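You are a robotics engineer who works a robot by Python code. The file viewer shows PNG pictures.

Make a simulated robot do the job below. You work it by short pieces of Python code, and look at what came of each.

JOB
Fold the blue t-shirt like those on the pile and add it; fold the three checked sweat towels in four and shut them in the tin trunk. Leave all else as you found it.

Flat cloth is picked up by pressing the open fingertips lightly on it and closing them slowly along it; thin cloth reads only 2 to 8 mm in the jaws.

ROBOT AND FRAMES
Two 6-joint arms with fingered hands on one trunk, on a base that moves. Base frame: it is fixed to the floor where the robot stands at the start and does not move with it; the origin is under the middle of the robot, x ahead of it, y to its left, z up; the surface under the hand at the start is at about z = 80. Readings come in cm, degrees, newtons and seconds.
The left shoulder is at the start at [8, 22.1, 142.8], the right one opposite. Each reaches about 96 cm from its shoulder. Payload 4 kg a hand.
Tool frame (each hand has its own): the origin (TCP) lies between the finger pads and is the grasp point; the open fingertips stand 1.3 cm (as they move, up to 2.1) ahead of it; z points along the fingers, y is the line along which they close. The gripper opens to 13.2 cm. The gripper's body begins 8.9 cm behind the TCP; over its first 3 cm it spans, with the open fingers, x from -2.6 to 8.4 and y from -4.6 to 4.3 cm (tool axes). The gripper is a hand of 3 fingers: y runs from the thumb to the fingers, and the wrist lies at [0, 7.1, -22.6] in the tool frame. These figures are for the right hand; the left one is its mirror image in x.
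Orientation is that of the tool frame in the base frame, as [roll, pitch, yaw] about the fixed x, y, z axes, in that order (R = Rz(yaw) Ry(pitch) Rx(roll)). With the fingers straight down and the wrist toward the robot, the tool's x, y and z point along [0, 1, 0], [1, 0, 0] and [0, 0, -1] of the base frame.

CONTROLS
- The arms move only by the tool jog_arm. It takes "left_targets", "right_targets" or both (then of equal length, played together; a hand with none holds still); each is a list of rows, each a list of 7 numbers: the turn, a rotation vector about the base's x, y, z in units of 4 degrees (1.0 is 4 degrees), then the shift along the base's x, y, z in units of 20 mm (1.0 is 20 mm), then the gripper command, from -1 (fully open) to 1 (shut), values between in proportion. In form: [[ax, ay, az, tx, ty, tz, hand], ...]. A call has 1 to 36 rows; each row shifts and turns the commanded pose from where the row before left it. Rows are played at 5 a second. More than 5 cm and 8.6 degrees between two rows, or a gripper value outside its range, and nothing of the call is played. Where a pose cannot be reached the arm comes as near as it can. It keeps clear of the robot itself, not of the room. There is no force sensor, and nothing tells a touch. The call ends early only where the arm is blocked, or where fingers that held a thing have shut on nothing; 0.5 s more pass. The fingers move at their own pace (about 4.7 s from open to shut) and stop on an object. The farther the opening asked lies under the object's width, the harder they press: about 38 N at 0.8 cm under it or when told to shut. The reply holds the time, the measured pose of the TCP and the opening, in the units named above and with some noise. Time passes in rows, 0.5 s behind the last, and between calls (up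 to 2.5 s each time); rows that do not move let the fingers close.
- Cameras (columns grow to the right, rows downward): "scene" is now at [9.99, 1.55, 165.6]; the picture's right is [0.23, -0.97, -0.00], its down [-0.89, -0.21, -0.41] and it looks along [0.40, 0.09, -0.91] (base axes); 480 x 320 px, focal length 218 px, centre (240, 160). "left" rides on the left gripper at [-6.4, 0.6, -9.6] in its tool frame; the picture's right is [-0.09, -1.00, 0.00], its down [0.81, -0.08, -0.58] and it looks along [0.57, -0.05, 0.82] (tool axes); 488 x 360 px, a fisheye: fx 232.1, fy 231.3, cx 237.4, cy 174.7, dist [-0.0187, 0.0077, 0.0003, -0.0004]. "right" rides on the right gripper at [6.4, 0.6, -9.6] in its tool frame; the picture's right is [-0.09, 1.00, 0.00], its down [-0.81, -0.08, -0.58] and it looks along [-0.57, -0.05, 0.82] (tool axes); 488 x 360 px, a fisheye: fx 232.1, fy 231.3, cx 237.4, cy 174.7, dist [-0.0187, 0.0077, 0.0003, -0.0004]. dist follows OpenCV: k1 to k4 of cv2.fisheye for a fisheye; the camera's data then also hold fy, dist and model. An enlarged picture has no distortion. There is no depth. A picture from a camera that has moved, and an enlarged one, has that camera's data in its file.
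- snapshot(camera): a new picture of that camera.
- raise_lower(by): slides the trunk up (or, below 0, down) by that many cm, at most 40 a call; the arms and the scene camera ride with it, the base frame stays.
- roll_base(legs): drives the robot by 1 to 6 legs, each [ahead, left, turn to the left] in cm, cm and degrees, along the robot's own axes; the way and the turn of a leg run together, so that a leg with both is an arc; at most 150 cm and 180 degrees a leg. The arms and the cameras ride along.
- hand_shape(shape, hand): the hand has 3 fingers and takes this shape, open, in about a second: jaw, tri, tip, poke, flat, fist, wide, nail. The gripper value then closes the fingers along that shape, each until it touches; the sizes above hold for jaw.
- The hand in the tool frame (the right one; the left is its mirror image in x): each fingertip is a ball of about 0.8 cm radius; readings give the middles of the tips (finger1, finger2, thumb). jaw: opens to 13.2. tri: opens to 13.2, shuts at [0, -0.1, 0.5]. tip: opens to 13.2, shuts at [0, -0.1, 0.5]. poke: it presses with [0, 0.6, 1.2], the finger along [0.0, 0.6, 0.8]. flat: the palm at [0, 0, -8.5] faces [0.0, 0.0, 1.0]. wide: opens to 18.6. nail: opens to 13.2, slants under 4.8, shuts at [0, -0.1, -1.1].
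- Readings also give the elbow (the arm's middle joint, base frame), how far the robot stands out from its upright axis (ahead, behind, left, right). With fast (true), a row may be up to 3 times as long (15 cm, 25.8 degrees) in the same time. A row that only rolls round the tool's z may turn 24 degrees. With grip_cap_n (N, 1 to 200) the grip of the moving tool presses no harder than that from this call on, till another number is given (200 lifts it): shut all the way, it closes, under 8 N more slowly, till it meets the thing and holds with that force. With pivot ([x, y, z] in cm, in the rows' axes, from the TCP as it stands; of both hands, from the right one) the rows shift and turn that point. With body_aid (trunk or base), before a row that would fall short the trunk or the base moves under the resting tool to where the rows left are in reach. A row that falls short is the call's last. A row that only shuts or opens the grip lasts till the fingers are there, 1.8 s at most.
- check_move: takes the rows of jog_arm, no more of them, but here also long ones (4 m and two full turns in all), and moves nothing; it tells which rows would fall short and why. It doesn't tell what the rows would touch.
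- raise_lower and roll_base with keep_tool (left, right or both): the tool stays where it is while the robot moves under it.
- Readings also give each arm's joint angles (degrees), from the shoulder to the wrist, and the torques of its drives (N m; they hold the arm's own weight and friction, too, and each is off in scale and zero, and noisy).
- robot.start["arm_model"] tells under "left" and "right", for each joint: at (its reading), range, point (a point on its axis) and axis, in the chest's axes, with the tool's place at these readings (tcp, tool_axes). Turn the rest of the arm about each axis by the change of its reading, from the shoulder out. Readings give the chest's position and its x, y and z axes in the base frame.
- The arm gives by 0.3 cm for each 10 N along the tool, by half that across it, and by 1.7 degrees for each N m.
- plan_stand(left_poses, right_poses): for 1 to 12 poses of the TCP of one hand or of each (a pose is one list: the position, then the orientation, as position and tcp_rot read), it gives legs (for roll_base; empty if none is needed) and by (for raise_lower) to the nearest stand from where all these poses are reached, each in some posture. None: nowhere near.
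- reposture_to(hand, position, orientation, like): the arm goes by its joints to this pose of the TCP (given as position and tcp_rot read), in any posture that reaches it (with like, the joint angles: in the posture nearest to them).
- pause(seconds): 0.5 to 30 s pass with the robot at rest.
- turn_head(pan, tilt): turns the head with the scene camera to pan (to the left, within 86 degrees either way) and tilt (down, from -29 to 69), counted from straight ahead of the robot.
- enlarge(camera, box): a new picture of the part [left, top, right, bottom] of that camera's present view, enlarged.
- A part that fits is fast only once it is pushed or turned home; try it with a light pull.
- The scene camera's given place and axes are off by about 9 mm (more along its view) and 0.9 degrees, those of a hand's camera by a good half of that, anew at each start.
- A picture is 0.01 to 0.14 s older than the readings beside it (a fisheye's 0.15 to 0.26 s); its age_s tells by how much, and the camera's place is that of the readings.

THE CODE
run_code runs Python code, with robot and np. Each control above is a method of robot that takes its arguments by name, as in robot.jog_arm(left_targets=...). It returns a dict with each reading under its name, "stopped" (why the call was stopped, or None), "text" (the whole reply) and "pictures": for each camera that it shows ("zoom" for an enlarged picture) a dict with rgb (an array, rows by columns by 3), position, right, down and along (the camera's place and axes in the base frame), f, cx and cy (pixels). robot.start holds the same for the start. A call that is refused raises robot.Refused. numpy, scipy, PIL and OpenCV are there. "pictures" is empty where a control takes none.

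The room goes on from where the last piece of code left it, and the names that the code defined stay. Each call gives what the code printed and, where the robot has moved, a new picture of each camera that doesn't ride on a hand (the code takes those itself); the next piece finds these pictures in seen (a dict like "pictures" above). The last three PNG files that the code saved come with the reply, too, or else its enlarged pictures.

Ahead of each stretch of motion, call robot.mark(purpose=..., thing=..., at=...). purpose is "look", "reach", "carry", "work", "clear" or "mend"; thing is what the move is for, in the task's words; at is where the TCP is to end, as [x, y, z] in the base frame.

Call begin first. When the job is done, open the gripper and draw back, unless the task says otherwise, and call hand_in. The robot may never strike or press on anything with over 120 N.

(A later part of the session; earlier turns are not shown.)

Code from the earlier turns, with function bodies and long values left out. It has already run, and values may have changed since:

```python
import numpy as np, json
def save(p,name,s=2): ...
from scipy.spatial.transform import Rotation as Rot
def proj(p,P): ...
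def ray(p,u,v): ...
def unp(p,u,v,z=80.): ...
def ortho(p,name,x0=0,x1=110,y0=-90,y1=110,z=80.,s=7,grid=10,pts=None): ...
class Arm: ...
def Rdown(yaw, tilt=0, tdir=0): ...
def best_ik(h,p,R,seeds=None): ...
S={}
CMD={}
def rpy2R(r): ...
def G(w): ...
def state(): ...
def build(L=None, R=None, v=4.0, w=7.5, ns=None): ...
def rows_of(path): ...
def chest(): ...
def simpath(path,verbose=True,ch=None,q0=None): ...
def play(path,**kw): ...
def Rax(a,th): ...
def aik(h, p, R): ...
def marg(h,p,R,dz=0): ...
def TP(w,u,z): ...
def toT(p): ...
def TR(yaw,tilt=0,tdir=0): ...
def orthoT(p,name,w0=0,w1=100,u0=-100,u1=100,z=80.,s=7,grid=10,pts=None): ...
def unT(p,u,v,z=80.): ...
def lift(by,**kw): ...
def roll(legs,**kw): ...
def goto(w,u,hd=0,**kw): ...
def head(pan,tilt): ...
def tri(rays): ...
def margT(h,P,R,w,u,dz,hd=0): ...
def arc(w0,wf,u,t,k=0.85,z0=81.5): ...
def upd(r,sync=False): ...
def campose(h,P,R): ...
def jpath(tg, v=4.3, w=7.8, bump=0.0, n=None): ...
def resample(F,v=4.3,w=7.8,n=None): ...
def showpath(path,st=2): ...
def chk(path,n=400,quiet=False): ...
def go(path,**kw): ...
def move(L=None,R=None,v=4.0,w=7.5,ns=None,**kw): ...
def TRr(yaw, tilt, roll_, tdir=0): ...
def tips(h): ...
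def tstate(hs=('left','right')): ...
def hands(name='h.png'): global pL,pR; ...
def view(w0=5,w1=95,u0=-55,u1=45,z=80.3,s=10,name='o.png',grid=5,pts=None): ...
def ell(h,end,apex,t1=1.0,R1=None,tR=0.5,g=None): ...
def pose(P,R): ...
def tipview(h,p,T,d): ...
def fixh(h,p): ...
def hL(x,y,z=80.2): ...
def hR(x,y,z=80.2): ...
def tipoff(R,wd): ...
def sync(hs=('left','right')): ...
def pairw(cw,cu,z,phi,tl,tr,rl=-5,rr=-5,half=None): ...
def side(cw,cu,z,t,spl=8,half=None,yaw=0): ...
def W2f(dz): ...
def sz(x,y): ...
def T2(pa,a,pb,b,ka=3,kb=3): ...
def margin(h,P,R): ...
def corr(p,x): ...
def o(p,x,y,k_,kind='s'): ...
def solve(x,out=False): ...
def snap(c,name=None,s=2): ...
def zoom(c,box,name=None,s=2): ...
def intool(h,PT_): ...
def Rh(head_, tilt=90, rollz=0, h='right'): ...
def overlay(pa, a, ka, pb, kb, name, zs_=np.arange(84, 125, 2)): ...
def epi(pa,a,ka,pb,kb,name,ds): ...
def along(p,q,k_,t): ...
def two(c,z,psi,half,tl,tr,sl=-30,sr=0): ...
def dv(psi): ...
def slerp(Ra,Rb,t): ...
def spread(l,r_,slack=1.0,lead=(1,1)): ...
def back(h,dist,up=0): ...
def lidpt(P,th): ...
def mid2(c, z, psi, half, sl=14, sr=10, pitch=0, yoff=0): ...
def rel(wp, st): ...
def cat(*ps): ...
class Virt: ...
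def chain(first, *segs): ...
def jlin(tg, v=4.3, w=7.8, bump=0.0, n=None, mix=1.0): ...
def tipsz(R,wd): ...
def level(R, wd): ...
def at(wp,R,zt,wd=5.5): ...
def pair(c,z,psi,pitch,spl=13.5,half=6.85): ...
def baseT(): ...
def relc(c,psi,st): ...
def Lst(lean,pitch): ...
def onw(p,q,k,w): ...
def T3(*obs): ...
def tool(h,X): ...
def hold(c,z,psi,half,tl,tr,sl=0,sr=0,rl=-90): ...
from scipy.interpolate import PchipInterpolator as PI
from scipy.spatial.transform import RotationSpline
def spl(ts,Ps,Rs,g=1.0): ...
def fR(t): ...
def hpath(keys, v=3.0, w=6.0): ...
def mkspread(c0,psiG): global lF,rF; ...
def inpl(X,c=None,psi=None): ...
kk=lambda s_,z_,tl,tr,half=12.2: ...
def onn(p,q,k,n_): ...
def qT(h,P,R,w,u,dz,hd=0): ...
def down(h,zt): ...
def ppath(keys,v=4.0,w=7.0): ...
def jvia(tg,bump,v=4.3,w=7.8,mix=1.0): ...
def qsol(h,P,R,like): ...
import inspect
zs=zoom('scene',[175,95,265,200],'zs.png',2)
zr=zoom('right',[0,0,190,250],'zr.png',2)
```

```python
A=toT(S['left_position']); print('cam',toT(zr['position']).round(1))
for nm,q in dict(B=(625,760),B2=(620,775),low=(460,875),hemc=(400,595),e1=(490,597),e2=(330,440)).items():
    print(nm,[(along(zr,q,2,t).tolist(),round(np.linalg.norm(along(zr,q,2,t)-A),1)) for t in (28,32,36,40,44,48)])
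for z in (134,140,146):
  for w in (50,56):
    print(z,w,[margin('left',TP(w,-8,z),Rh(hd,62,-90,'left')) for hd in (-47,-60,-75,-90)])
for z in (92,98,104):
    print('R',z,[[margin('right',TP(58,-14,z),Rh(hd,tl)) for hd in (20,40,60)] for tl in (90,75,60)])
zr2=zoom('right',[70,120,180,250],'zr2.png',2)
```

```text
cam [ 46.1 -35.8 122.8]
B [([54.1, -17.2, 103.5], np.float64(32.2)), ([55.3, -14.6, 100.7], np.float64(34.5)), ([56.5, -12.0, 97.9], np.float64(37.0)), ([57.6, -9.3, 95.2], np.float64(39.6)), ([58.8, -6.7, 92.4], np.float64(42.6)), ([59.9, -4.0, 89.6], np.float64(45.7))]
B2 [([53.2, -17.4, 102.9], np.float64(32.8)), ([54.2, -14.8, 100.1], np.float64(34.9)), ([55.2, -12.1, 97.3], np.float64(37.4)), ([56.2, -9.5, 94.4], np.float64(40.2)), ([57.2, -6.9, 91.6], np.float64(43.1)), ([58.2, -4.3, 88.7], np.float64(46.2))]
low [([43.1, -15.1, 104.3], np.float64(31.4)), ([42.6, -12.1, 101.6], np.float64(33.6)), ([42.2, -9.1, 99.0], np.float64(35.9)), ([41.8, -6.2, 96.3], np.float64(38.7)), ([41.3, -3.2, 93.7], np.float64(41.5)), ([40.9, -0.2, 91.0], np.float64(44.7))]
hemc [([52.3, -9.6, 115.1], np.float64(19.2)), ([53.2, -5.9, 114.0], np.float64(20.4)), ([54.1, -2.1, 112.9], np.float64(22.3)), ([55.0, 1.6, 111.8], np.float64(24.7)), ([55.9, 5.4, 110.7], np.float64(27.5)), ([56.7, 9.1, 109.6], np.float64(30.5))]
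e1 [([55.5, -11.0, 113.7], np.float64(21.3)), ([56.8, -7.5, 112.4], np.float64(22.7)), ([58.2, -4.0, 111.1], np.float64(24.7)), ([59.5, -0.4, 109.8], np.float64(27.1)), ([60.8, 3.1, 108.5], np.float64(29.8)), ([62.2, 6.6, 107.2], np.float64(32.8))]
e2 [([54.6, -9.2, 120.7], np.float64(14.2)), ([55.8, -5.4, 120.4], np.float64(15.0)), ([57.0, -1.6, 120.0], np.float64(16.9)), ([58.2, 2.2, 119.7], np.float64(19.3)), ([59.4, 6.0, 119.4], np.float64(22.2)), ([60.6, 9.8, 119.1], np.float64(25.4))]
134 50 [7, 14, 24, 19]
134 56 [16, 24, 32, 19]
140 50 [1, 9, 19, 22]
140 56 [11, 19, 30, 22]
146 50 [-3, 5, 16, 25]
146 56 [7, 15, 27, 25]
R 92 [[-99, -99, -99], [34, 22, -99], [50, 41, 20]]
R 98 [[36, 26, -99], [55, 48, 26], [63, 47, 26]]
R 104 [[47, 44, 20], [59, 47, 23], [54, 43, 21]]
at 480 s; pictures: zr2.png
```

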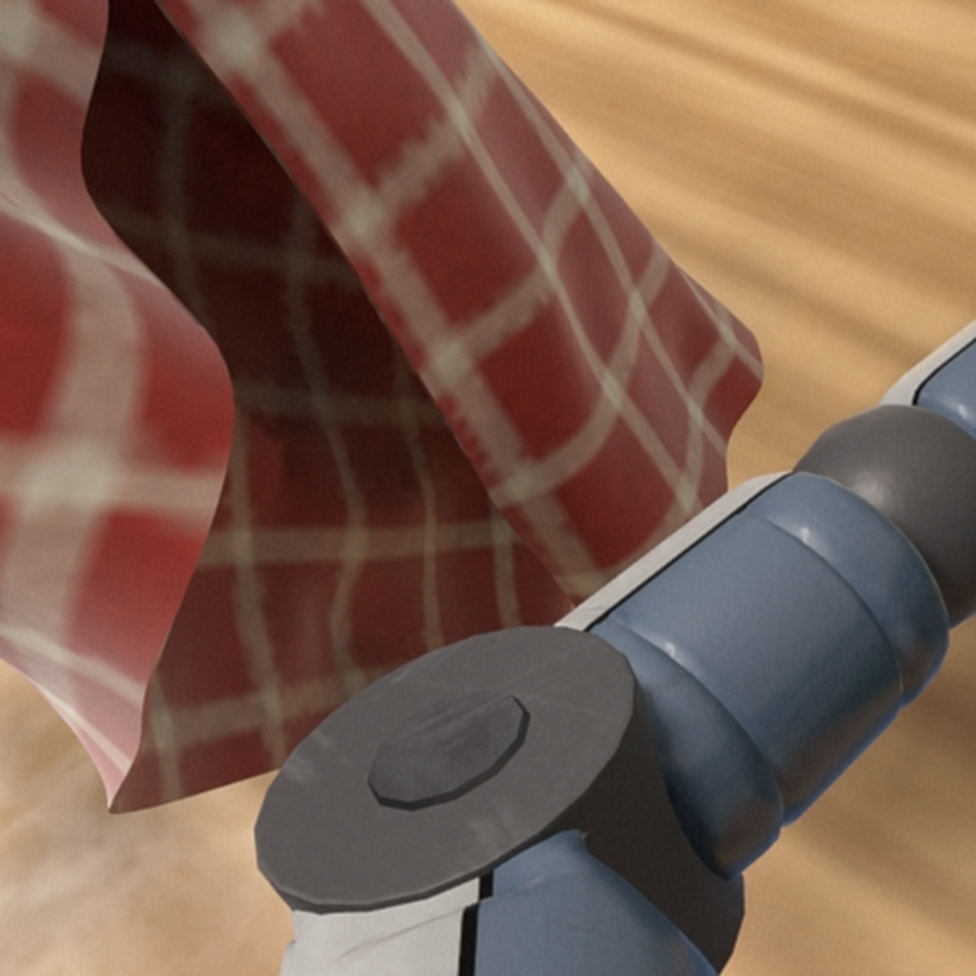

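```python
def epi(pa,qa,ka,pb,ts):
    out=[]
    for t in ts:
        X=TP(*along(pa,qa,ka,t)); out.append((t,toT(X).round(1).tolist(),(proj(pb,np.array([X]))[0]*2).round().tolist(),round(float(np.linalg.norm(toT(X)-A)),1)))
    return out
for nm,q in dict(bulge=(490,775),low=(460,875),w1=(452,715),w2=(456,662),hc=(405,597)).items():
    print(nm); 
    for r in epi(zr,q,2,zs,(20,24,28,32,36,40,44,48,52)): print('  ',r)
for q in [(620,660),(575,600),(500,505),(425,385),(350,240)]:
    print(q,[(along(zr2,q,2,t).tolist(),round(np.linalg.norm(along(zr2,q,2,t)-A),1)) for t in (36,38,40,42,44)])
```

```text
bulge
   (20, [47.6, -19.6, 111.2], [624.0, 434.0], 25.8)
   (24, [47.9, -16.4, 108.9], [570.0, 445.0], 26.7)
   (28, [48.2, -13.1, 106.5], [516.0, 457.0], 28.1)
   (32, [48.5, -9.9, 104.2], [467.0, 467.0], 30.0)
   (36, [48.8, -6.7, 101.9], [421.0, 477.0], 32.2)
   (40, [49.1, -3.4, 99.5], [375.0, 487.0], 34.8)
   (44, [49.4, -0.2, 97.2], [333.0, 496.0], 37.6)
   (48, [49.7, 3.1, 94.9], [291.0, 505.0], 40.6)
   (52, [50.0, 6.3, 92.6], [253.0, 513.0], 43.8)
low
   (20, [43.9, -21.0, 109.6], [647.0, 504.0], 28.5)
   (24, [43.5, -18.0, 106.9], [595.0, 527.0], 29.7)
   (28, [43.1, -15.1, 104.3], [547.0, 549.0], 31.4)
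   (32, [42.6, -12.1, 101.6], [500.0, 571.0], 33.6)
   (36, [42.2, -9.1, 99.0], [455.0, 591.0], 35.9)
   (40, [41.8, -6.2, 96.3], [414.0, 610.0], 38.7)
   (44, [41.3, -3.2, 93.7], [373.0, 629.0], 41.5)
   (48, [40.9, -0.2, 91.0], [334.0, 646.0], 44.7)
   (52, [40.5, 2.7, 88.3], [299.0, 662.0], 47.9)
w1
   (20, [48.5, -18.3, 113.5], [603.0, 401.0], 23.1)
   (24, [49.0, -14.8, 111.6], [542.0, 407.0], 23.6)
   (28, [49.5, -11.3, 109.7], [485.0, 413.0], 24.6)
   (32, [50.0, -7.8, 107.9], [429.0, 419.0], 26.2)
   (36, [50.5, -4.3, 106.0], [377.0, 424.0], 28.3)
   (40, [51.0, -0.8, 104.1], [327.0, 430.0], 30.8)
   (44, [51.5, 2.7, 102.2], [279.0, 435.0], 33.6)
   (48, [52.0, 6.2, 100.4], [233.0, 439.0], 36.5)
   (52, [52.5, 9.7, 98.5], [189.0, 444.0], 39.7)
w2
   (20, [50.2, -17.9, 114.9], [596.0, 362.0], 21.7)
   (24, [51.0, -14.3, 113.3], [534.0, 363.0], 21.8)
   (28, [51.8, -10.7, 111.7], [474.0, 363.0], 22.6)
   (32, [52.6, -7.2, 110.1], [419.0, 363.0], 24.1)
   (36, [53.4, -3.6, 108.5], [365.0, 364.0], 26.1)
   (40, [54.2, -0.0, 106.9], [312.0, 364.0], 28.6)
   (44, [55.1, 3.6, 105.3], [263.0, 363.0], 31.3)
   (48, [55.9, 7.1, 103.7], [216.0, 363.0], 34.3)
   (52, [56.7, 10.7, 102.1], [170.0, 364.0], 37.5)
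hc
   (20, [50.6, -17.1, 117.2], [582.0, 335.0], 19.3)
   (24, [51.5, -13.4, 116.1], [517.0, 330.0], 18.9)
   (28, [52.4, -9.7, 115.0], [453.0, 325.0], 19.3)
   (32, [53.3, -5.9, 113.9], [391.0, 320.0], 20.5)
   (36, [54.2, -2.2, 112.8], [332.0, 316.0], 22.4)
   (40, [55.1, 1.5, 111.6], [275.0, 312.0], 24.8)
   (44, [56.0, 5.3, 110.5], [219.0, 308.0], 27.6)
   (48, [56.9, 9.0, 109.4], [166.0, 304.0], 30.6)
   (52, [57.8, 12.7, 108.3], [115.0, 300.0], 33.8)
(620, 660) [([49.6, -12.9, 95.3], np.float64(39.1)), ([49.8, -11.6, 93.8], np.float64(40.4)), ([49.9, -10.3, 92.2], np.float64(41.9)), ([50.1, -9.1, 90.7], np.float64(43.4)), ([50.3, -7.8, 89.2], np.float64(44.9))]
(575, 600) [([50.0, -11.7, 96.4], np.float64(37.9)), ([50.2, -10.3, 94.9], np.float64(39.2)), ([50.5, -9.0, 93.5], np.float64(40.6)), ([50.7, -7.6, 92.0], np.float64(42.1)), ([50.9, -6.3, 90.5], np.float64(43.6))]
(500, 505) [([50.7, -9.8, 98.3], np.float64(35.8)), ([51.0, -8.4, 97.0], np.float64(37.1)), ([51.2, -7.0, 95.6], np.float64(38.5)), ([51.5, -5.5, 94.2], np.float64(40.0)), ([51.7, -4.1, 92.9], np.float64(41.4))]
(425, 385) [([51.7, -8.0, 100.6], np.float64(33.5)), ([52.0, -6.5, 99.4], np.float64(34.7)), ([52.3, -4.9, 98.2], np.float64(36.0)), ([52.7, -3.4, 96.9], np.float64(37.5)), ([53.0, -1.9, 95.7], np.float64(38.9))]
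(350, 240) [([53.0, -6.4, 103.3], np.float64(30.9)), ([53.4, -4.7, 102.2], np.float64(32.2)), ([53.8, -3.1, 101.1], np.float64(33.5)), ([54.2, -1.4, 100.1], np.float64(34.8)), ([54.6, 0.2, 99.0], np.float64(36.3))]
at 480 s; pictures: none, as the robot has not moved
```

```python
print([margin('left',TP(59,-8,143),Rh(hd,62,-90,'left')) for hd in (-25,-30,-35,-40,-47)])
robot.mark(purpose='reach',thing='red checked towel, corner of its long side',at=TP(59.4,-10.2,103).round(1).tolist())
p=build(L=[(TP(59,-8,143),Rh(-38,62,-90,'left'),None)],R=[(TP(49,-19.5,104),Rh(38,88),G(3.0))],v=1.6,w=4)
print(simpath(p)[0]); go(p); robot.pause(seconds=1.0); tstate(); hands(); z1=zoom('right',[150,40,340,230],'z1.png',2)
```

```text
[4, 6, 8, 10, 14]
left rows 10 maxerr 0.00 bad [] qmin [  4. -12.   0. 138.  55. -57. 129.] qmax [ 11.   7.   0. 140.  78. -54. 151.] end [  4.   7.   0. 138.  55. -55. 151.] step 3
right rows 10 maxerr 0.00 bad [] qmin [ -3. -17.   0.  82.  78. -89. -21.] qmax [ 16. -14.   0. 108.  95. -75.  14.] end [ -3. -14.   0.  82.  95. -75. -21.] step 4
True
left T [ 58.93  -8.29 142.97] cmd-meas [0.07 0.29 0.03] w 0.61 tipz [141.38 141.7  142.33] tq [0.45, 12.16, -0.46, 5.81, 0.64, 0.78, -0.01]
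right T [ 48.98 -19.72 103.92] cmd-meas [0.02 0.22 0.08] w 3.0 tipz [104.27 101.86 103.08] tq [-1.41, 7.09, -1.02, 8.06, 1.03, -0.35, -0.42]
at 484 s; pictures: scene, h.png, z1.png
```

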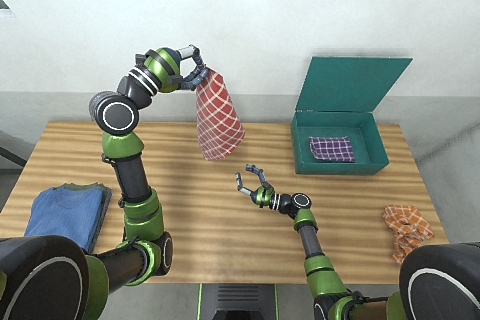

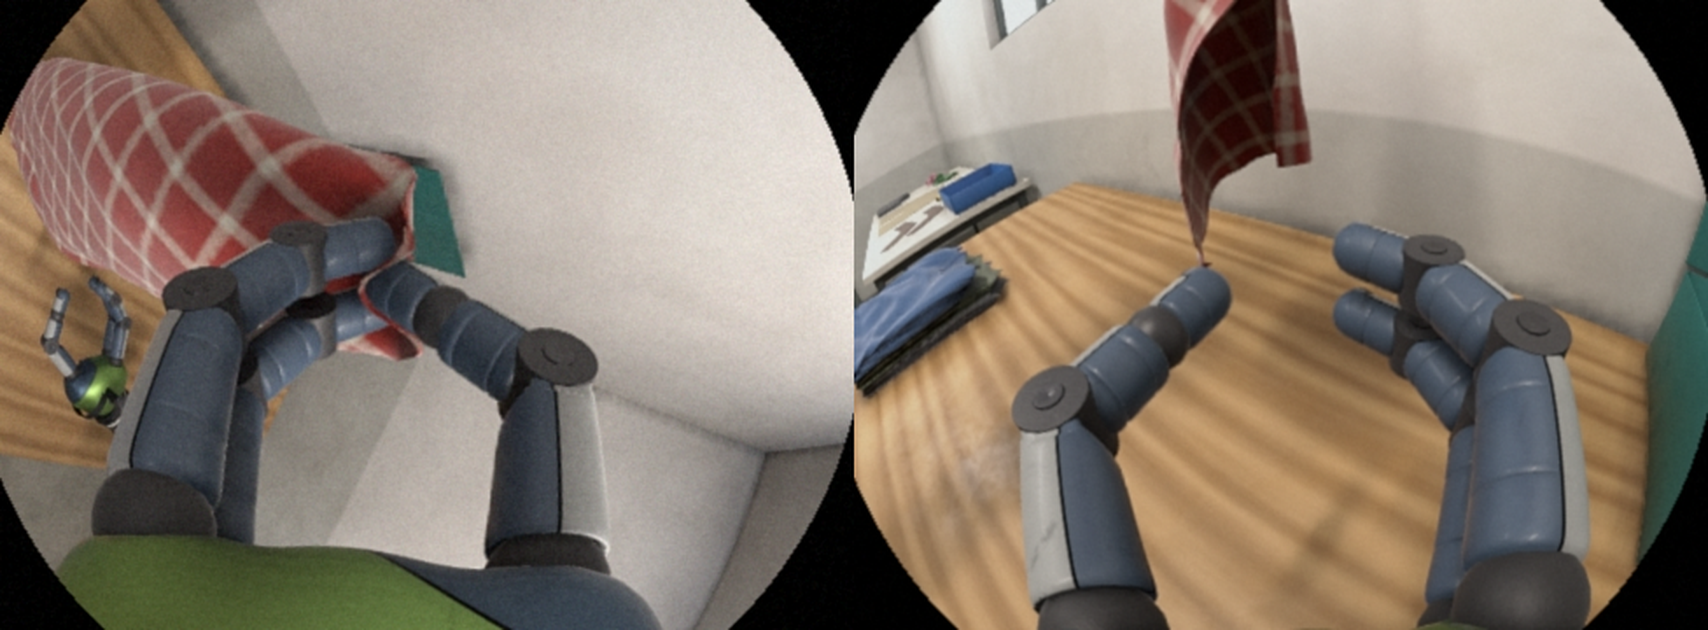

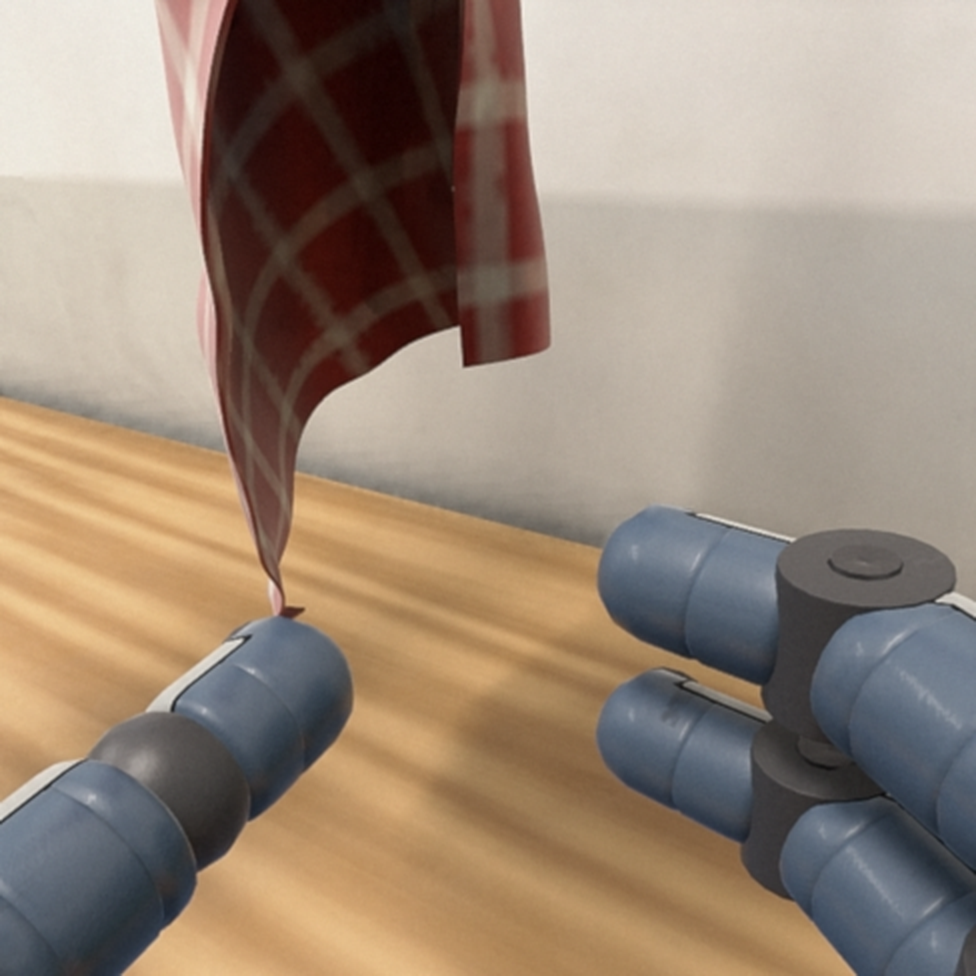

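```python
A1=toT(S['left_position'])
def moved(p,A0,A1,spin):
    Q=Rax([0,0,1],np.radians(spin)); q=dict(p)
    q['position']=TP(*A1)+Q@(np.array(p['position'])-TP(*A0))
    for k in('right','down','along'): q[k]=Q@np.array(p[k])
    return q
zr2m=moved(zr2,A,A1,9)
for a,b in [((487,283),(575,570)),((485,100),(527,487)),((487,283),(527,487)),((485,100),(447,365))]:
    X,e=T3((z1,a,2),(zr2m,b,2)); print(a,b,X,e,np.linalg.norm(X-A1).round(1))
print(z1['f'])
for t in (20,22,24,26,28,30): 
    a=along(z1,(487,283),2,t); b=along(z1,(485,100),2,t); B=along(z1,(464,366),2,t); print(t,np.linalg.norm(a-b).round(2),B,np.linalg.norm(B-A1).round(1),tool('right',B))
```

```text
(487, 283) (575, 570) [ 60.1 -11.7 105.5] [0.13, 0.13] 37.6
(485, 100) (527, 487) [ 60.5 -11.9 108.8] [0.09, 0.09] 34.4
(487, 283) (527, 487) [ 60.9 -10.3 105.8] [1.07, 1.07] 37.3
(485, 100) (447, 365) [ 61.6  -9.9 109.5] [1.17, 1.17] 33.6
485.8
20 2.94 [ 56.4 -13.9 104.9] 38.6 [ 1.3 -0.   9.4]
22 3.24 [ 57.9 -12.7 104.3] 38.9 [ 0.8 -0.  11.3]
24 3.44 [ 59.4 -11.5 103.7] 39.4 [ 0.2 -0.1 13.3]
26 3.85 [ 60.9 -10.3 103.1] 40.0 [-0.3 -0.1 15.2]
28 4.15 [ 62.4  -9.2 102.5] 40.6 [-0.8 -0.  17.1]
30 4.36 [ 63.9  -8.  101.9] 41.4 [-1.4 -0.1 19. ]
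at 484 s; pictures: none, as the robot has not moved
```

```python
B=np.array([59.6,-11.3,103.6]); hd=38
P=np.r_[B[:2]-5*dv(hd)+1.1*dv(hd-90),B[2]+1.8]
move(R=[(TP(*P),Rh(hd,88),G(3.8))],v=2.2); robot.pause(seconds=0.6); tstate(('right',)); hands(); z2=zoom('right',[150,40,340,230],'z2.png',2)
```

```text
right T [ 56.35 -15.33 105.34] cmd-meas [-0.01  0.09  0.06] w 3.72 tipz [105.73 103.29 104.58] tq [-1.26, 12.34, 0.04, 8.42, 0.98, -0.32, -0.33]
at 486 s; pictures: scene, h.png, z2.png
```

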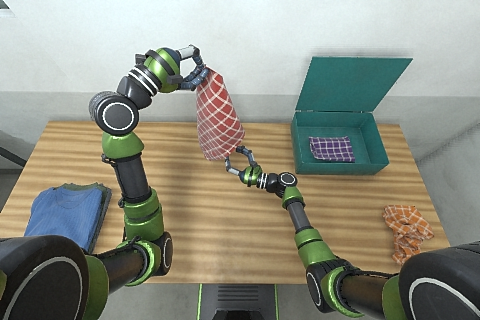

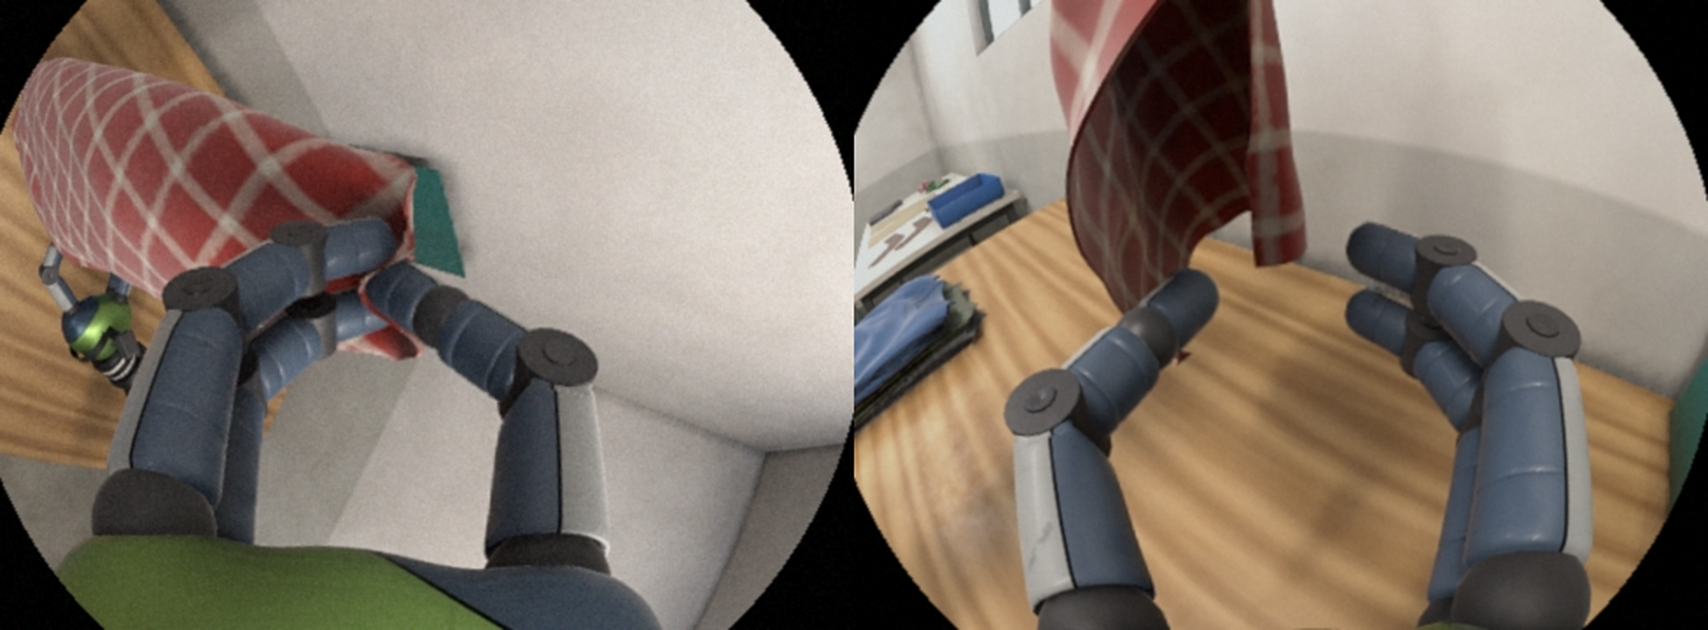

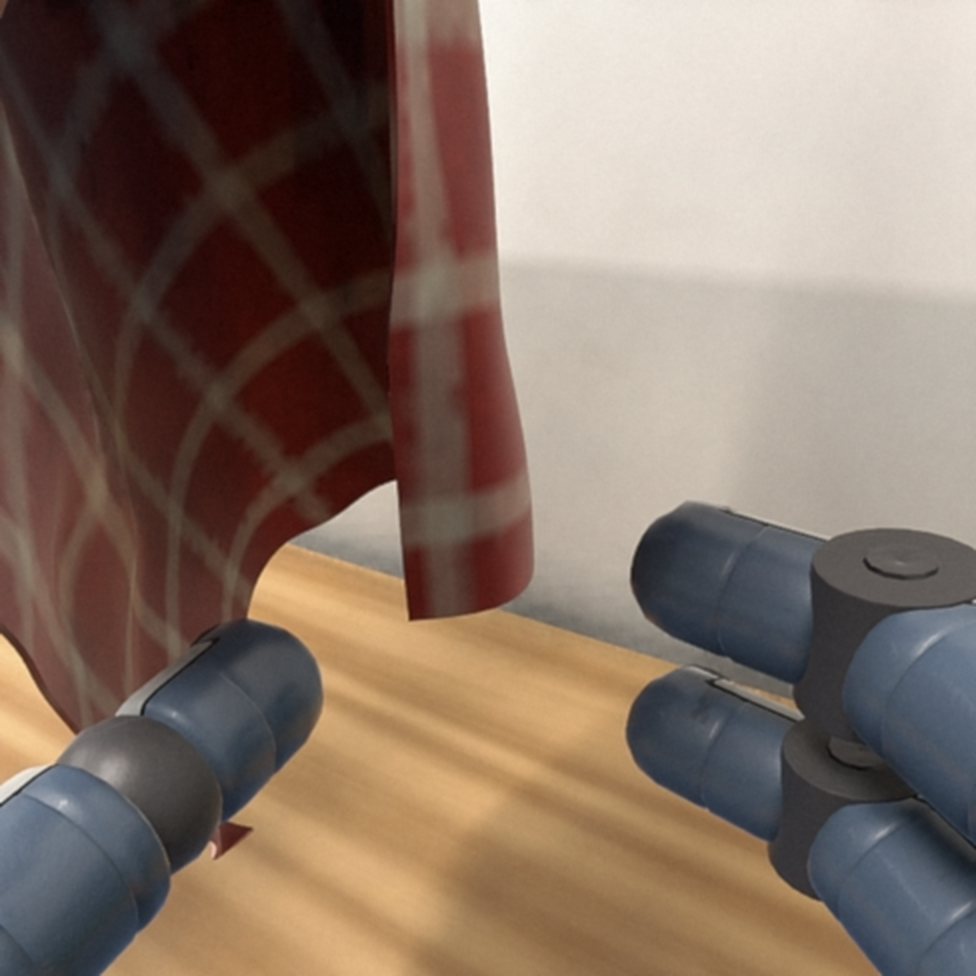

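```python
for a,b in [((464,366),(410,619)),((487,283),(440,525)),((485,100),(430,293)),((547,345),(530,580)),((303,609),(251,828))]:
    X,e=T3((z1,a,2),(z2,b,2)); print(a,b,X,e,tool('right',X))
```

```text
(464, 366) (410, 619) [ 58.9 -11.8 103.9] [0.04, 0.04] [-1.3 -1.2  4.2]
(487, 283) (440, 525) [ 59.2 -12.5 105.7] [0.02, 0.02] [ 0.5 -0.5  4. ]
(485, 100) (430, 293) [ 59.5 -12.5 109. ] [0.03, 0.03] [ 3.8 -0.3  4.1]
(547, 345) (530, 580) [ 61.  -12.8 103.9] [0.01, 0.01] [-1.3  0.9  5.3]
(303, 609) (251, 828) [59.3 -4.4 95. ] [0.21, 0.21] [-10.   -6.8   9.4]
at 486 s; pictures: none, as the robot has not moved
```

```python
Pg=np.array(S['right_position'])+CMD['right'][1]@np.array([0.4,0.4,4.4])
Pm=np.array(S['right_position'])+CMD['right'][1]@np.array([0.3,0.1,2.8])
move(R=[(Pm,Rh(31,88),G(4.4)),(Pg,Rh(23,88),G(4.4))],v=1.2,w=4); robot.pause(seconds=0.5); tstate(('right',)); hands(); z3=zoom('right',[150,60,340,250],'z3.png',2)
```

```text
right T [ 60.11 -13.1  105.47] cmd-meas [-0.03  0.17  0.12] w 4.37 tipz [105.84 103.49 104.68] tq [-0.56, 13.01, 0.26, 9.37, 0.6, -0.37, -0.35]
at 489 s; pictures: scene, h.png, z3.png
```

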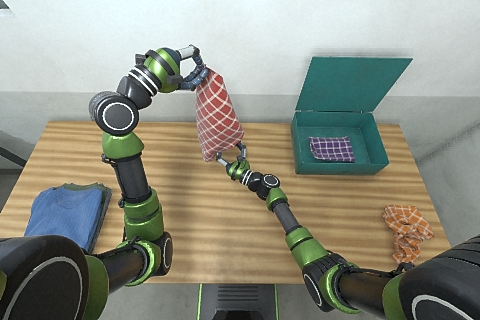

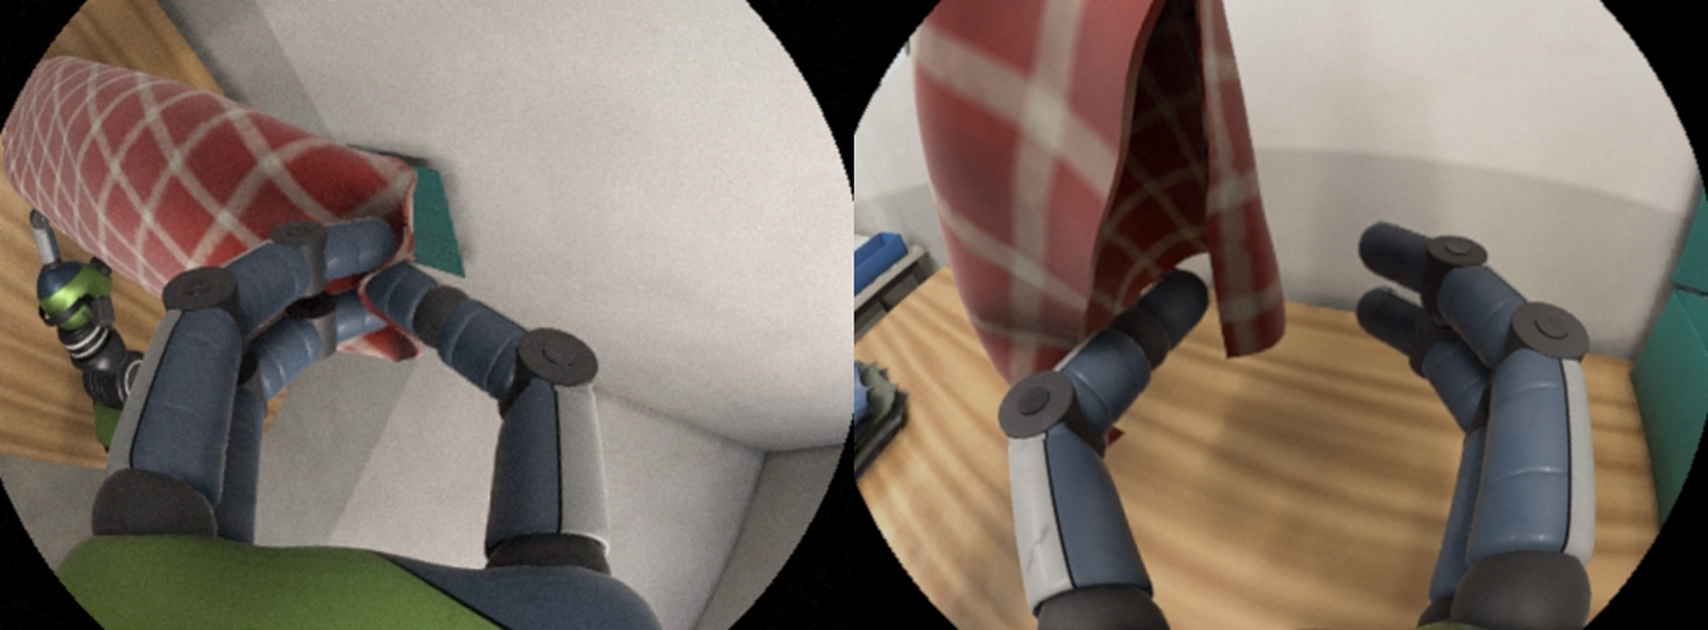

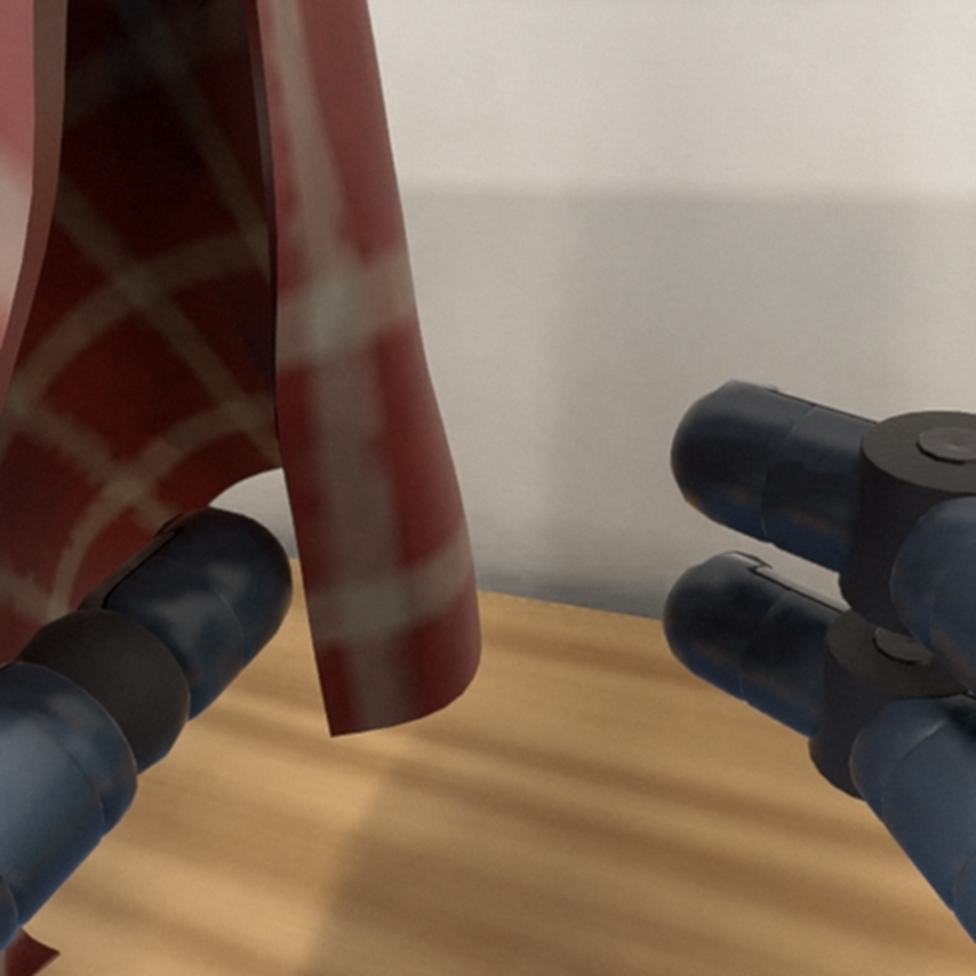

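```python
def onz(p,q,k,z):
    o_=toT(p['position']); d_=toT(ray(p,(q[0]+.5)/k-.5,(q[1]+.5)/k-.5)); return (o_+d_*(z-o_[2])/d_[2])
for q,z in [((331,736),103.9),((365,607),105.7),((335,305),109.0),((478,665),103.9),((315,622),105.7)]:
    X=onz(z3,q,2,z); print(q,X.round(1),tool('right',X))
for a,b in [((331,736),(410,619)),((365,607),(440,525)),((335,305),(430,293))]:
    X,e=T3((z3,a,2),(z2,b,2)); print(X,e,tool('right',X))
print(S['right_fingertips'])
```

```text
(331, 736) [ 58.5 -11.5 103.9] [-1.6 -2.1 -0.8]
(365, 607) [ 58.9 -12.  105.7] [ 0.2 -1.4 -0.7]
(335, 305) [ 59.5 -12.  109. ] [ 3.5 -1.3 -0.3]
(478, 665) [ 60.3 -12.7 103.9] [-1.6 -0.3  0.4]
(315, 622) [ 58.5 -11.6 105.7] [ 0.2 -2.  -0.9]
[ 59.1 -11.3 103.5] [0.24, 0.24] [-2.  -2.  -0.2]
[ 60.  -11.5 104.9] [0.18, 0.18] [-0.6 -1.5  0.5]
[ 61.  -11.1 108.4] [0.08, 0.08] [ 3.  -1.5  1.5]
[[1.2, 2.95, 0.55], [-1.15, 3.04, 0.64], [0.01, -3.12, 0.38]]
at 489 s; pictures: none, as the robot has not moved
```

```python
Pg2=CMD['right'][0]+CMD['right'][1]@np.array([0,-0.1,0.5])
move(R=[(Pg2,None,G(4.0)),(None,None,1.0),None],ns=[1,8,2]); tstate(('right',)); hands(); z4=zoom('right',[150,60,340,250],'z4.png',2)
```

```text
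right T [ 60.48 -12.8  105.46] cmd-meas [0.01 0.15 0.11] w 0.84 tipz [105.88 103.42 104.66] tq [-1.44, 13.61, 0.24, 9.28, 0.55, -0.46, -0.22]
at 493 s; pictures: scene, h.png, z4.png
```

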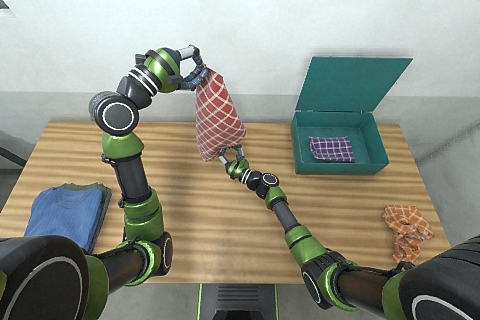

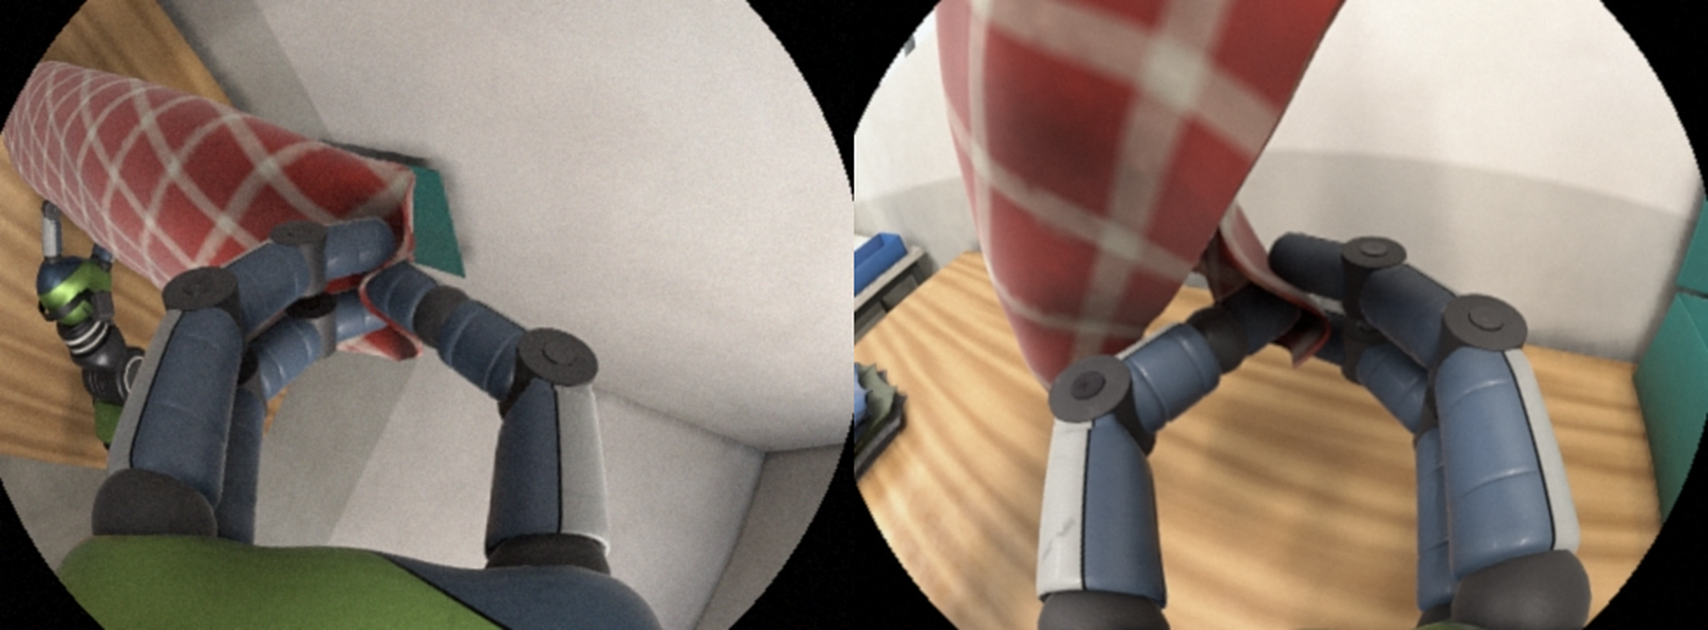

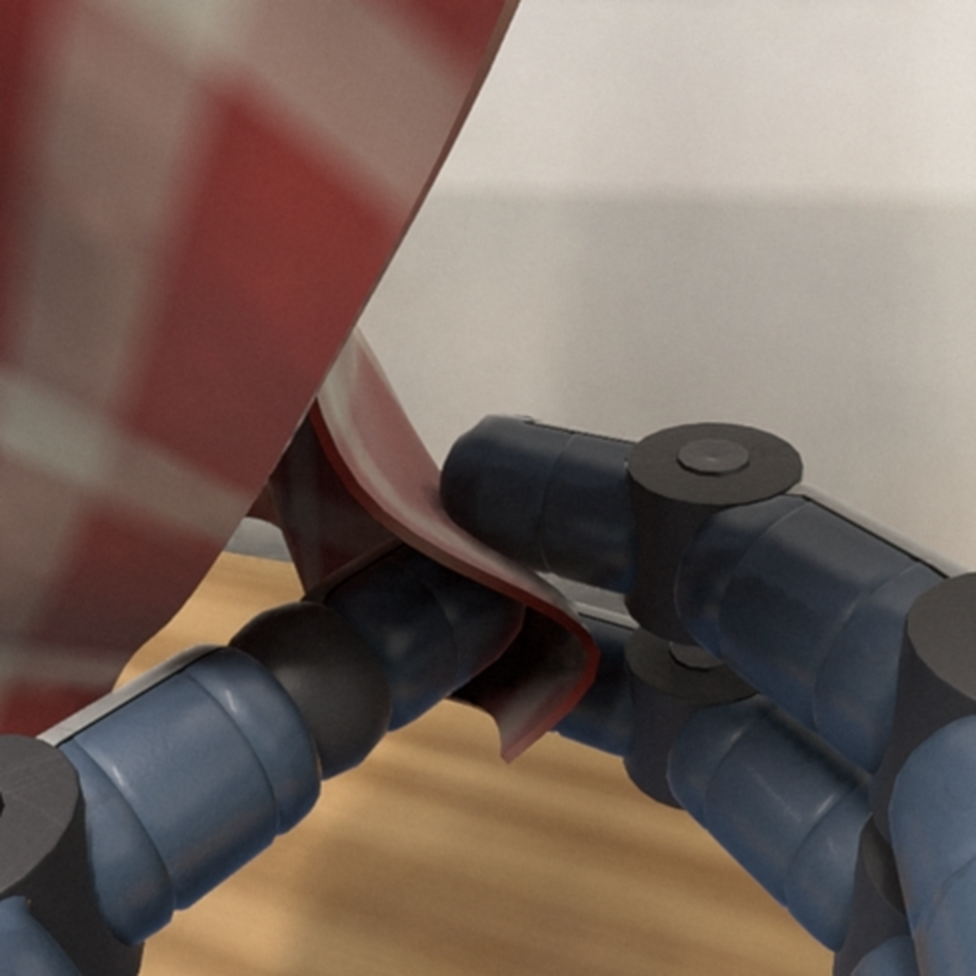

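```python
tstate(); print(baseT())
bw,bu,bh=baseT()
def mm(wps,dz): return [round(margT(h,x[0],x[1],bw,bu,dz,bh)) for h,x in zip(('left','right'),wps)]
for psi in (10,25,40,55,70):
    for cw,cu in [(42,-14),(48,-14),(48,-4),(42,-4)]:
        c=np.array([cw,cu],float); d=dv(psi)
        st=hold(c-13*d,112,psi,19.3,60,20,-20,0); en=hold(c+13.5*d,83.3,psi,19.3,48,-25,-25,0)
        pk=mid2(c,80.8,psi-180,10.5,5,8)
        print(psi,(cw,cu),'start',mm(st,3),'end',mm(en,3),mm(en,-3),'pick',mm(pk,3))
```

```text
left T [ 58.92  -8.24 142.96] cmd-meas [0.08 0.24 0.04] w 0.61 tipz [141.37 141.69 142.32] tq [0.4, 13.24, -0.32, 5.56, 0.68, 0.99, -0.1]
right T [ 60.48 -12.8  105.46] cmd-meas [0.01 0.15 0.11] w 0.84 tipz [105.88 103.42 104.66] tq [-1.44, 13.61, 0.24, 9.28, 0.55, -0.46, -0.22]
(np.float64(2.189056112317924), np.float64(-19.060758991633136), 0.6000000000000014)
10 (42, -14) start [-21, -54] end [-99, -99] [-12, -99] pick [38, 1]
10 (48, -14) start [-15, -53] end [-99, -99] [-99, -99] pick [40, 5]
10 (48, -4) start [-24, -49] end [-99, -99] [-99, -99] pick [32, 5]
10 (42, -4) start [-27, -49] end [-99, -99] [-99, -99] pick [29, 0]
25 (42, -14) start [-21, -51] end [-7, -99] [-11, -99] pick [44, 11]
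25 (48, -14) start [-10, -48] end [-99, -99] [-6, -99] pick [46, 16]
25 (48, -4) start [-18, -49] end [-99, -99] [-99, -99] pick [38, 12]
25 (42, -4) start [-25, -52] end [-99, -99] [-16, -99] pick [35, 7]
40 (42, -14) start [-21, -44] end [-5, -99] [-7, -99] pick [43, 23]
40 (48, -14) start [-6, -40] end [1, -99] [-1, -99] pick [45, 29]
40 (48, -4) start [-16, -42] end [-3, -99] [-9, -99] pick [45, 23]
40 (42, -4) start [-28, -47] end [-11, -99] [-15, -99] pick [42, 18]
55 (42, -14) start [-10, -36] end [-3, -99] [-5, -99] pick [29, 38]
55 (48, -14) start [2, -32] end [6, -99] [5, -99] pick [30, 43]
55 (48, -4) start [-19, -34] end [-2, -99] [-4, -99] pick [45, 35]
55 (42, -4) start [-23, -39] end [-10, -99] [-13, -99] pick [46, 30]
70 (42, -14) start [-21, -28] end [4, -99] [-4, -99] pick [11, 43]
70 (48, -14) start [0, -22] end [10, -99] [9, -99] pick [12, 49]
70 (48, -4) start [-8, -24] end [1, -99] [-1, -99] pick [30, 48]
70 (42, -4) start [-16, -30] end [0, -99] [-10, -99] pick [33, 44]
at 493 s; pictures: none, as the robot has not moved
```

```python
np.set_printoptions(linewidth=200)
for h,P in (('left',TP(52,5,112)),('right',TP(52,-35,112))):
    print(h)
    for hd_ in (70,40,10,-20,-50,-80):
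        hd2=hd_ if h=='left' else -hd_
        row=[]
        for rl in (-180,-135,-90,-45,0,45,90,135):
            q=qT(h,P,Rh(hd2,60,rl,h),bw,bu,8,bh); row.append(None if q is None else tuple(int(x) for x in q[4:]))
        print(hd2,row)
print(S['left_joint angles'],S['right_joint angles'])
```

```text
left
70 [(-78, -141, -24), (-100, -123, -69), (-102, -98, -104), (-86, -73, -144), (-52, -68, 162), (-26, -91, 114), (-23, -120, 77), (-42, -140, 33)]
40 [(-76, -117, -36), (-93, -96, -68), (-96, -67, -99), (-72, -36, -150), (-12, -44, 122), (-3, -81, 81), (-18, -112, 47), (-46, -124, 6)]
10 [(-63, -84, -47), (-82, -56, -67), (-101, -16, -82), (70, -28, 74), (51, -64, 59), (27, -90, 38), (-4, -104, 10), (-37, -102, -21)]
-20 [(-25, -46, -85), (32, -12, -174), (95, -45, 93), (88, -79, 67), (71, -103, 40), (44, -114, 7), (12, -107, -30), (-12, -83, -60)]
-50 [(38, -55, -148), (81, -57, 145), (99, -84, 102), (97, -111, 69), (78, -130, 31), (46, -134, -19), (21, -117, -63), (17, -85, -100)]
-80 [(60, -80, -171), (90, -87, 143), (105, -110, 105), (102, -136, 68), (73, -152, 13), (33, -146, -51), (23, -124, -92), (34, -97, -127)]
right
-70 [(-75, -149, -17), (-36, -144, 46), (-23, -123, 88), (-32, -95, 123), (-58, -77, 168), (-89, -83, -143), (-104, -107, -105), (-102, -132, -68)]
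-40 [(-78, -127, -32), (-47, -131, 15), (-20, -115, 59), (-13, -84, 95), (-32, -51, 143), (-79, -52, -146), (-98, -79, -101), (-96, -107, -69)]
-10 [(-69, -98, -42), (-42, -111, -11), (-10, -106, 25), (17, -84, 54), (34, -50, 76), (13, -10, 129), (-95, -38, -91), (-86, -73, -67)]
20 [(-45, -58, -64), (-23, -87, -44), (6, -105, -16), (39, -105, 17), (66, -90, 45), (84, -63, 67), (97, -25, 87), (-61, -19, -83)]
50 [(21, -46, -131), (7, -82, -87), (19, -113, -52), (47, -127, -9), (77, -121, 34), (94, -101, 68), (97, -72, 100), (76, -42, 148)]
80 [(54, -71, -164), (29, -93, -118), (23, -121, -82), (40, -142, -38), (77, -144, 22), (101, -127, 69), (103, -101, 104), (87, -77, 144)]
[4.5, 6.1, 0.0, 139.4, 54.7, -54.9, 151.7] [-21.3, -1.5, 0.0, 73.1, 108.4, -43.7, -24.5]
at 493 s; pictures: none, as the robot has not moved
```

```python
def mm(wps,dz): return [round(margT(h,x[0],x[1],bw,bu,dz,bh)) for h,x in zip(('left','right'),wps)]
for psi in (10,20,30,40,50):
    for cw,cu in [(52,-14),(58,-14),(58,-4),(52,-4)]:
        c=np.array([cw,cu],float); d=dv(psi)
        st=two(c+13*d,111,psi,19.3,72,72,-35,-10); en=two(c-13.5*d,83.3,psi,19.3,48,48,-35,-5)
        pk=mid2(c,80.8,psi-180,10.5,5,8)
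        print(psi,(cw,cu),'start',mm(st,15),mm(st,8),'end',mm(en,15),mm(en,8),'pick',mm(pk,3))
```

```text
10 (52, -14) start [34, 43] [23, 31] end [39, 46] [34, 41] pick [35, 9]
10 (58, -14) start [36, 45] [26, 34] end [47, 54] [42, 44] pick [-99, 14]
10 (58, -4) start [33, 45] [23, 34] end [52, 55] [40, 42] pick [-99, 15]
10 (52, -4) start [30, 41] [19, 30] end [46, 52] [41, 43] pick [36, 8]
20 (52, -14) start [33, 45] [23, 33] end [34, 51] [28, 44] pick [42, 15]
20 (58, -14) start [39, 48] [27, 37] end [42, 55] [37, 43] pick [11, 20]
20 (58, -4) start [35, 49] [24, 38] end [45, 55] [40, 43] pick [13, 19]
20 (52, -4) start [32, 45] [21, 34] end [38, 54] [33, 44] pick [39, 13]
30 (52, -14) start [26, 46] [16, 35] end [33, 54] [28, 42] pick [48, 23]
30 (58, -14) start [33, 49] [24, 38] end [40, 52] [35, 42] pick [26, 28]
30 (58, -4) start [37, 53] [26, 41] end [39, 50] [34, 43] pick [26, 25]
30 (52, -4) start [32, 48] [22, 37] end [32, 55] [26, 43] pick [43, 19]
40 (52, -14) start [20, 46] [10, 35] end [38, 53] [32, 41] pick [47, 32]
40 (58, -14) start [27, 51] [17, 40] end [43, 40] [38, 42] pick [37, 36]
40 (58, -4) start [31, 45] [22, 44] end [37, 39] [32, 43] pick [36, 32]
40 (52, -4) start [25, 50] [15, 39] end [29, 52] [23, 42] pick [47, 27]
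50 (52, -14) start [17, 46] [6, 36] end [37, 42] [37, 41] pick [37, 41]
50 (58, -14) start [23, 45] [12, 41] end [49, 21] [40, 44] pick [40, 45]
50 (58, -4) start [25, 33] [15, 47] end [39, 20] [34, 45] pick [44, 40]
50 (52, -4) start [20, 52] [9, 41] end [33, 41] [28, 42] pick [49, 35]
at 493 s; pictures: none, as the robot has not moved
```

```python
psiG=45; c0=np.array([49.,-10]); d_=dv(psiG)
lF,rF=two(c0+19*d_,115,psiG,19.0,72,72,-35,-10)
print(mm((lF,rF),15.4))
ts=np.array([0,1/3,2/3,1])
o=toT(CMD['right'][0]-CMD['left'][0]); L0=np.linalg.norm(o); az0=np.degrees(np.arctan2(o[1],o[0])); el0=np.degrees(np.arcsin(o[2]/L0)); print(L0,az0,el0)
fL=spl(ts,[CMD['left'][0],TP(58,0,142.5),TP(53,9,132),lF[0]],[CMD['left'][1],Rh(-28,60,-35,'left'),Rh(-8,65,30,'left'),lF[1]])
fo=PI(ts,np.array([[L0,az0,el0],[36.8,-55,-52],[37,-48,-22],[38,psiG-90,0]]))
rsR=RotationSpline(ts,Rot.from_matrix(np.array([CMD['right'][1],Rh(28,82,-30),Rh(32,76,-62),rF[1]])))
def fR(t):
    L_,a_,e_=fo(t); o_=L_*np.r_[np.cos(np.radians(e_))*dv(a_),np.sin(np.radians(e_))]
    return [fL(t)[0]+TP(*o_),rsR(t).as_matrix(),1.0]
p=resample({'left':fL,'right':fR},v=3,w=7)
ok,res=simpath(p); showpath(p,3); print(res['left'][::3].round()); print(chk(p))
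```

```text
[17, 45]
37.74775438698921 -72.15247012216567 -82.57519535838436
left rows 24 maxerr 0.00 bad [] qmin [   7.  -23.    0.  130.    9. -114.  -17.] qmax [ 30.  15.   0. 140.  80. -59. 143.] end [ 26. -23.   0. 130.   9. -76. -17.] step 9
right rows 24 maxerr 0.02 bad [] qmin [-21.  -0.   0.  74.   7. -75. -19.] qmax [ -8.  25.   0.  84.  99. -46.   1.] end [-21.  25.   0.  76.   7. -70. -14.] step 8
left [[59, -5, 143], [58, -1, 143], [57, 2, 142], [55, 5, 138], [53, 8, 133], [52, 11, 128], [50, 14, 122], [49, 17, 115]]
right [[65, -16, 108], [69, -18, 112], [73, -19, 115], [75, -18, 117], [76, -17, 118], [76, -15, 118], [76, -13, 117], [76, -10, 115]]
[[   7.    8.    0.  137.   61.  -59.  143.]
 [  14.   11.    0.  135.   74.  -72.  122.]
 [  19.   14.    0.  134.   80.  -87.  106.]
 [  23.   13.    0.  136.   79.  -99.   89.]
 [  27.    8.    0.  138.   73. -109.   66.]
 [  29.    0.    0.  140.   58. -114.   39.]
 [  29.   -8.    0.  140.   38. -110.   13.]
 [  28.  -18.    0.  136.   19.  -93.   -8.]]
every row is in reach
True
at 493 s; pictures: scene
```

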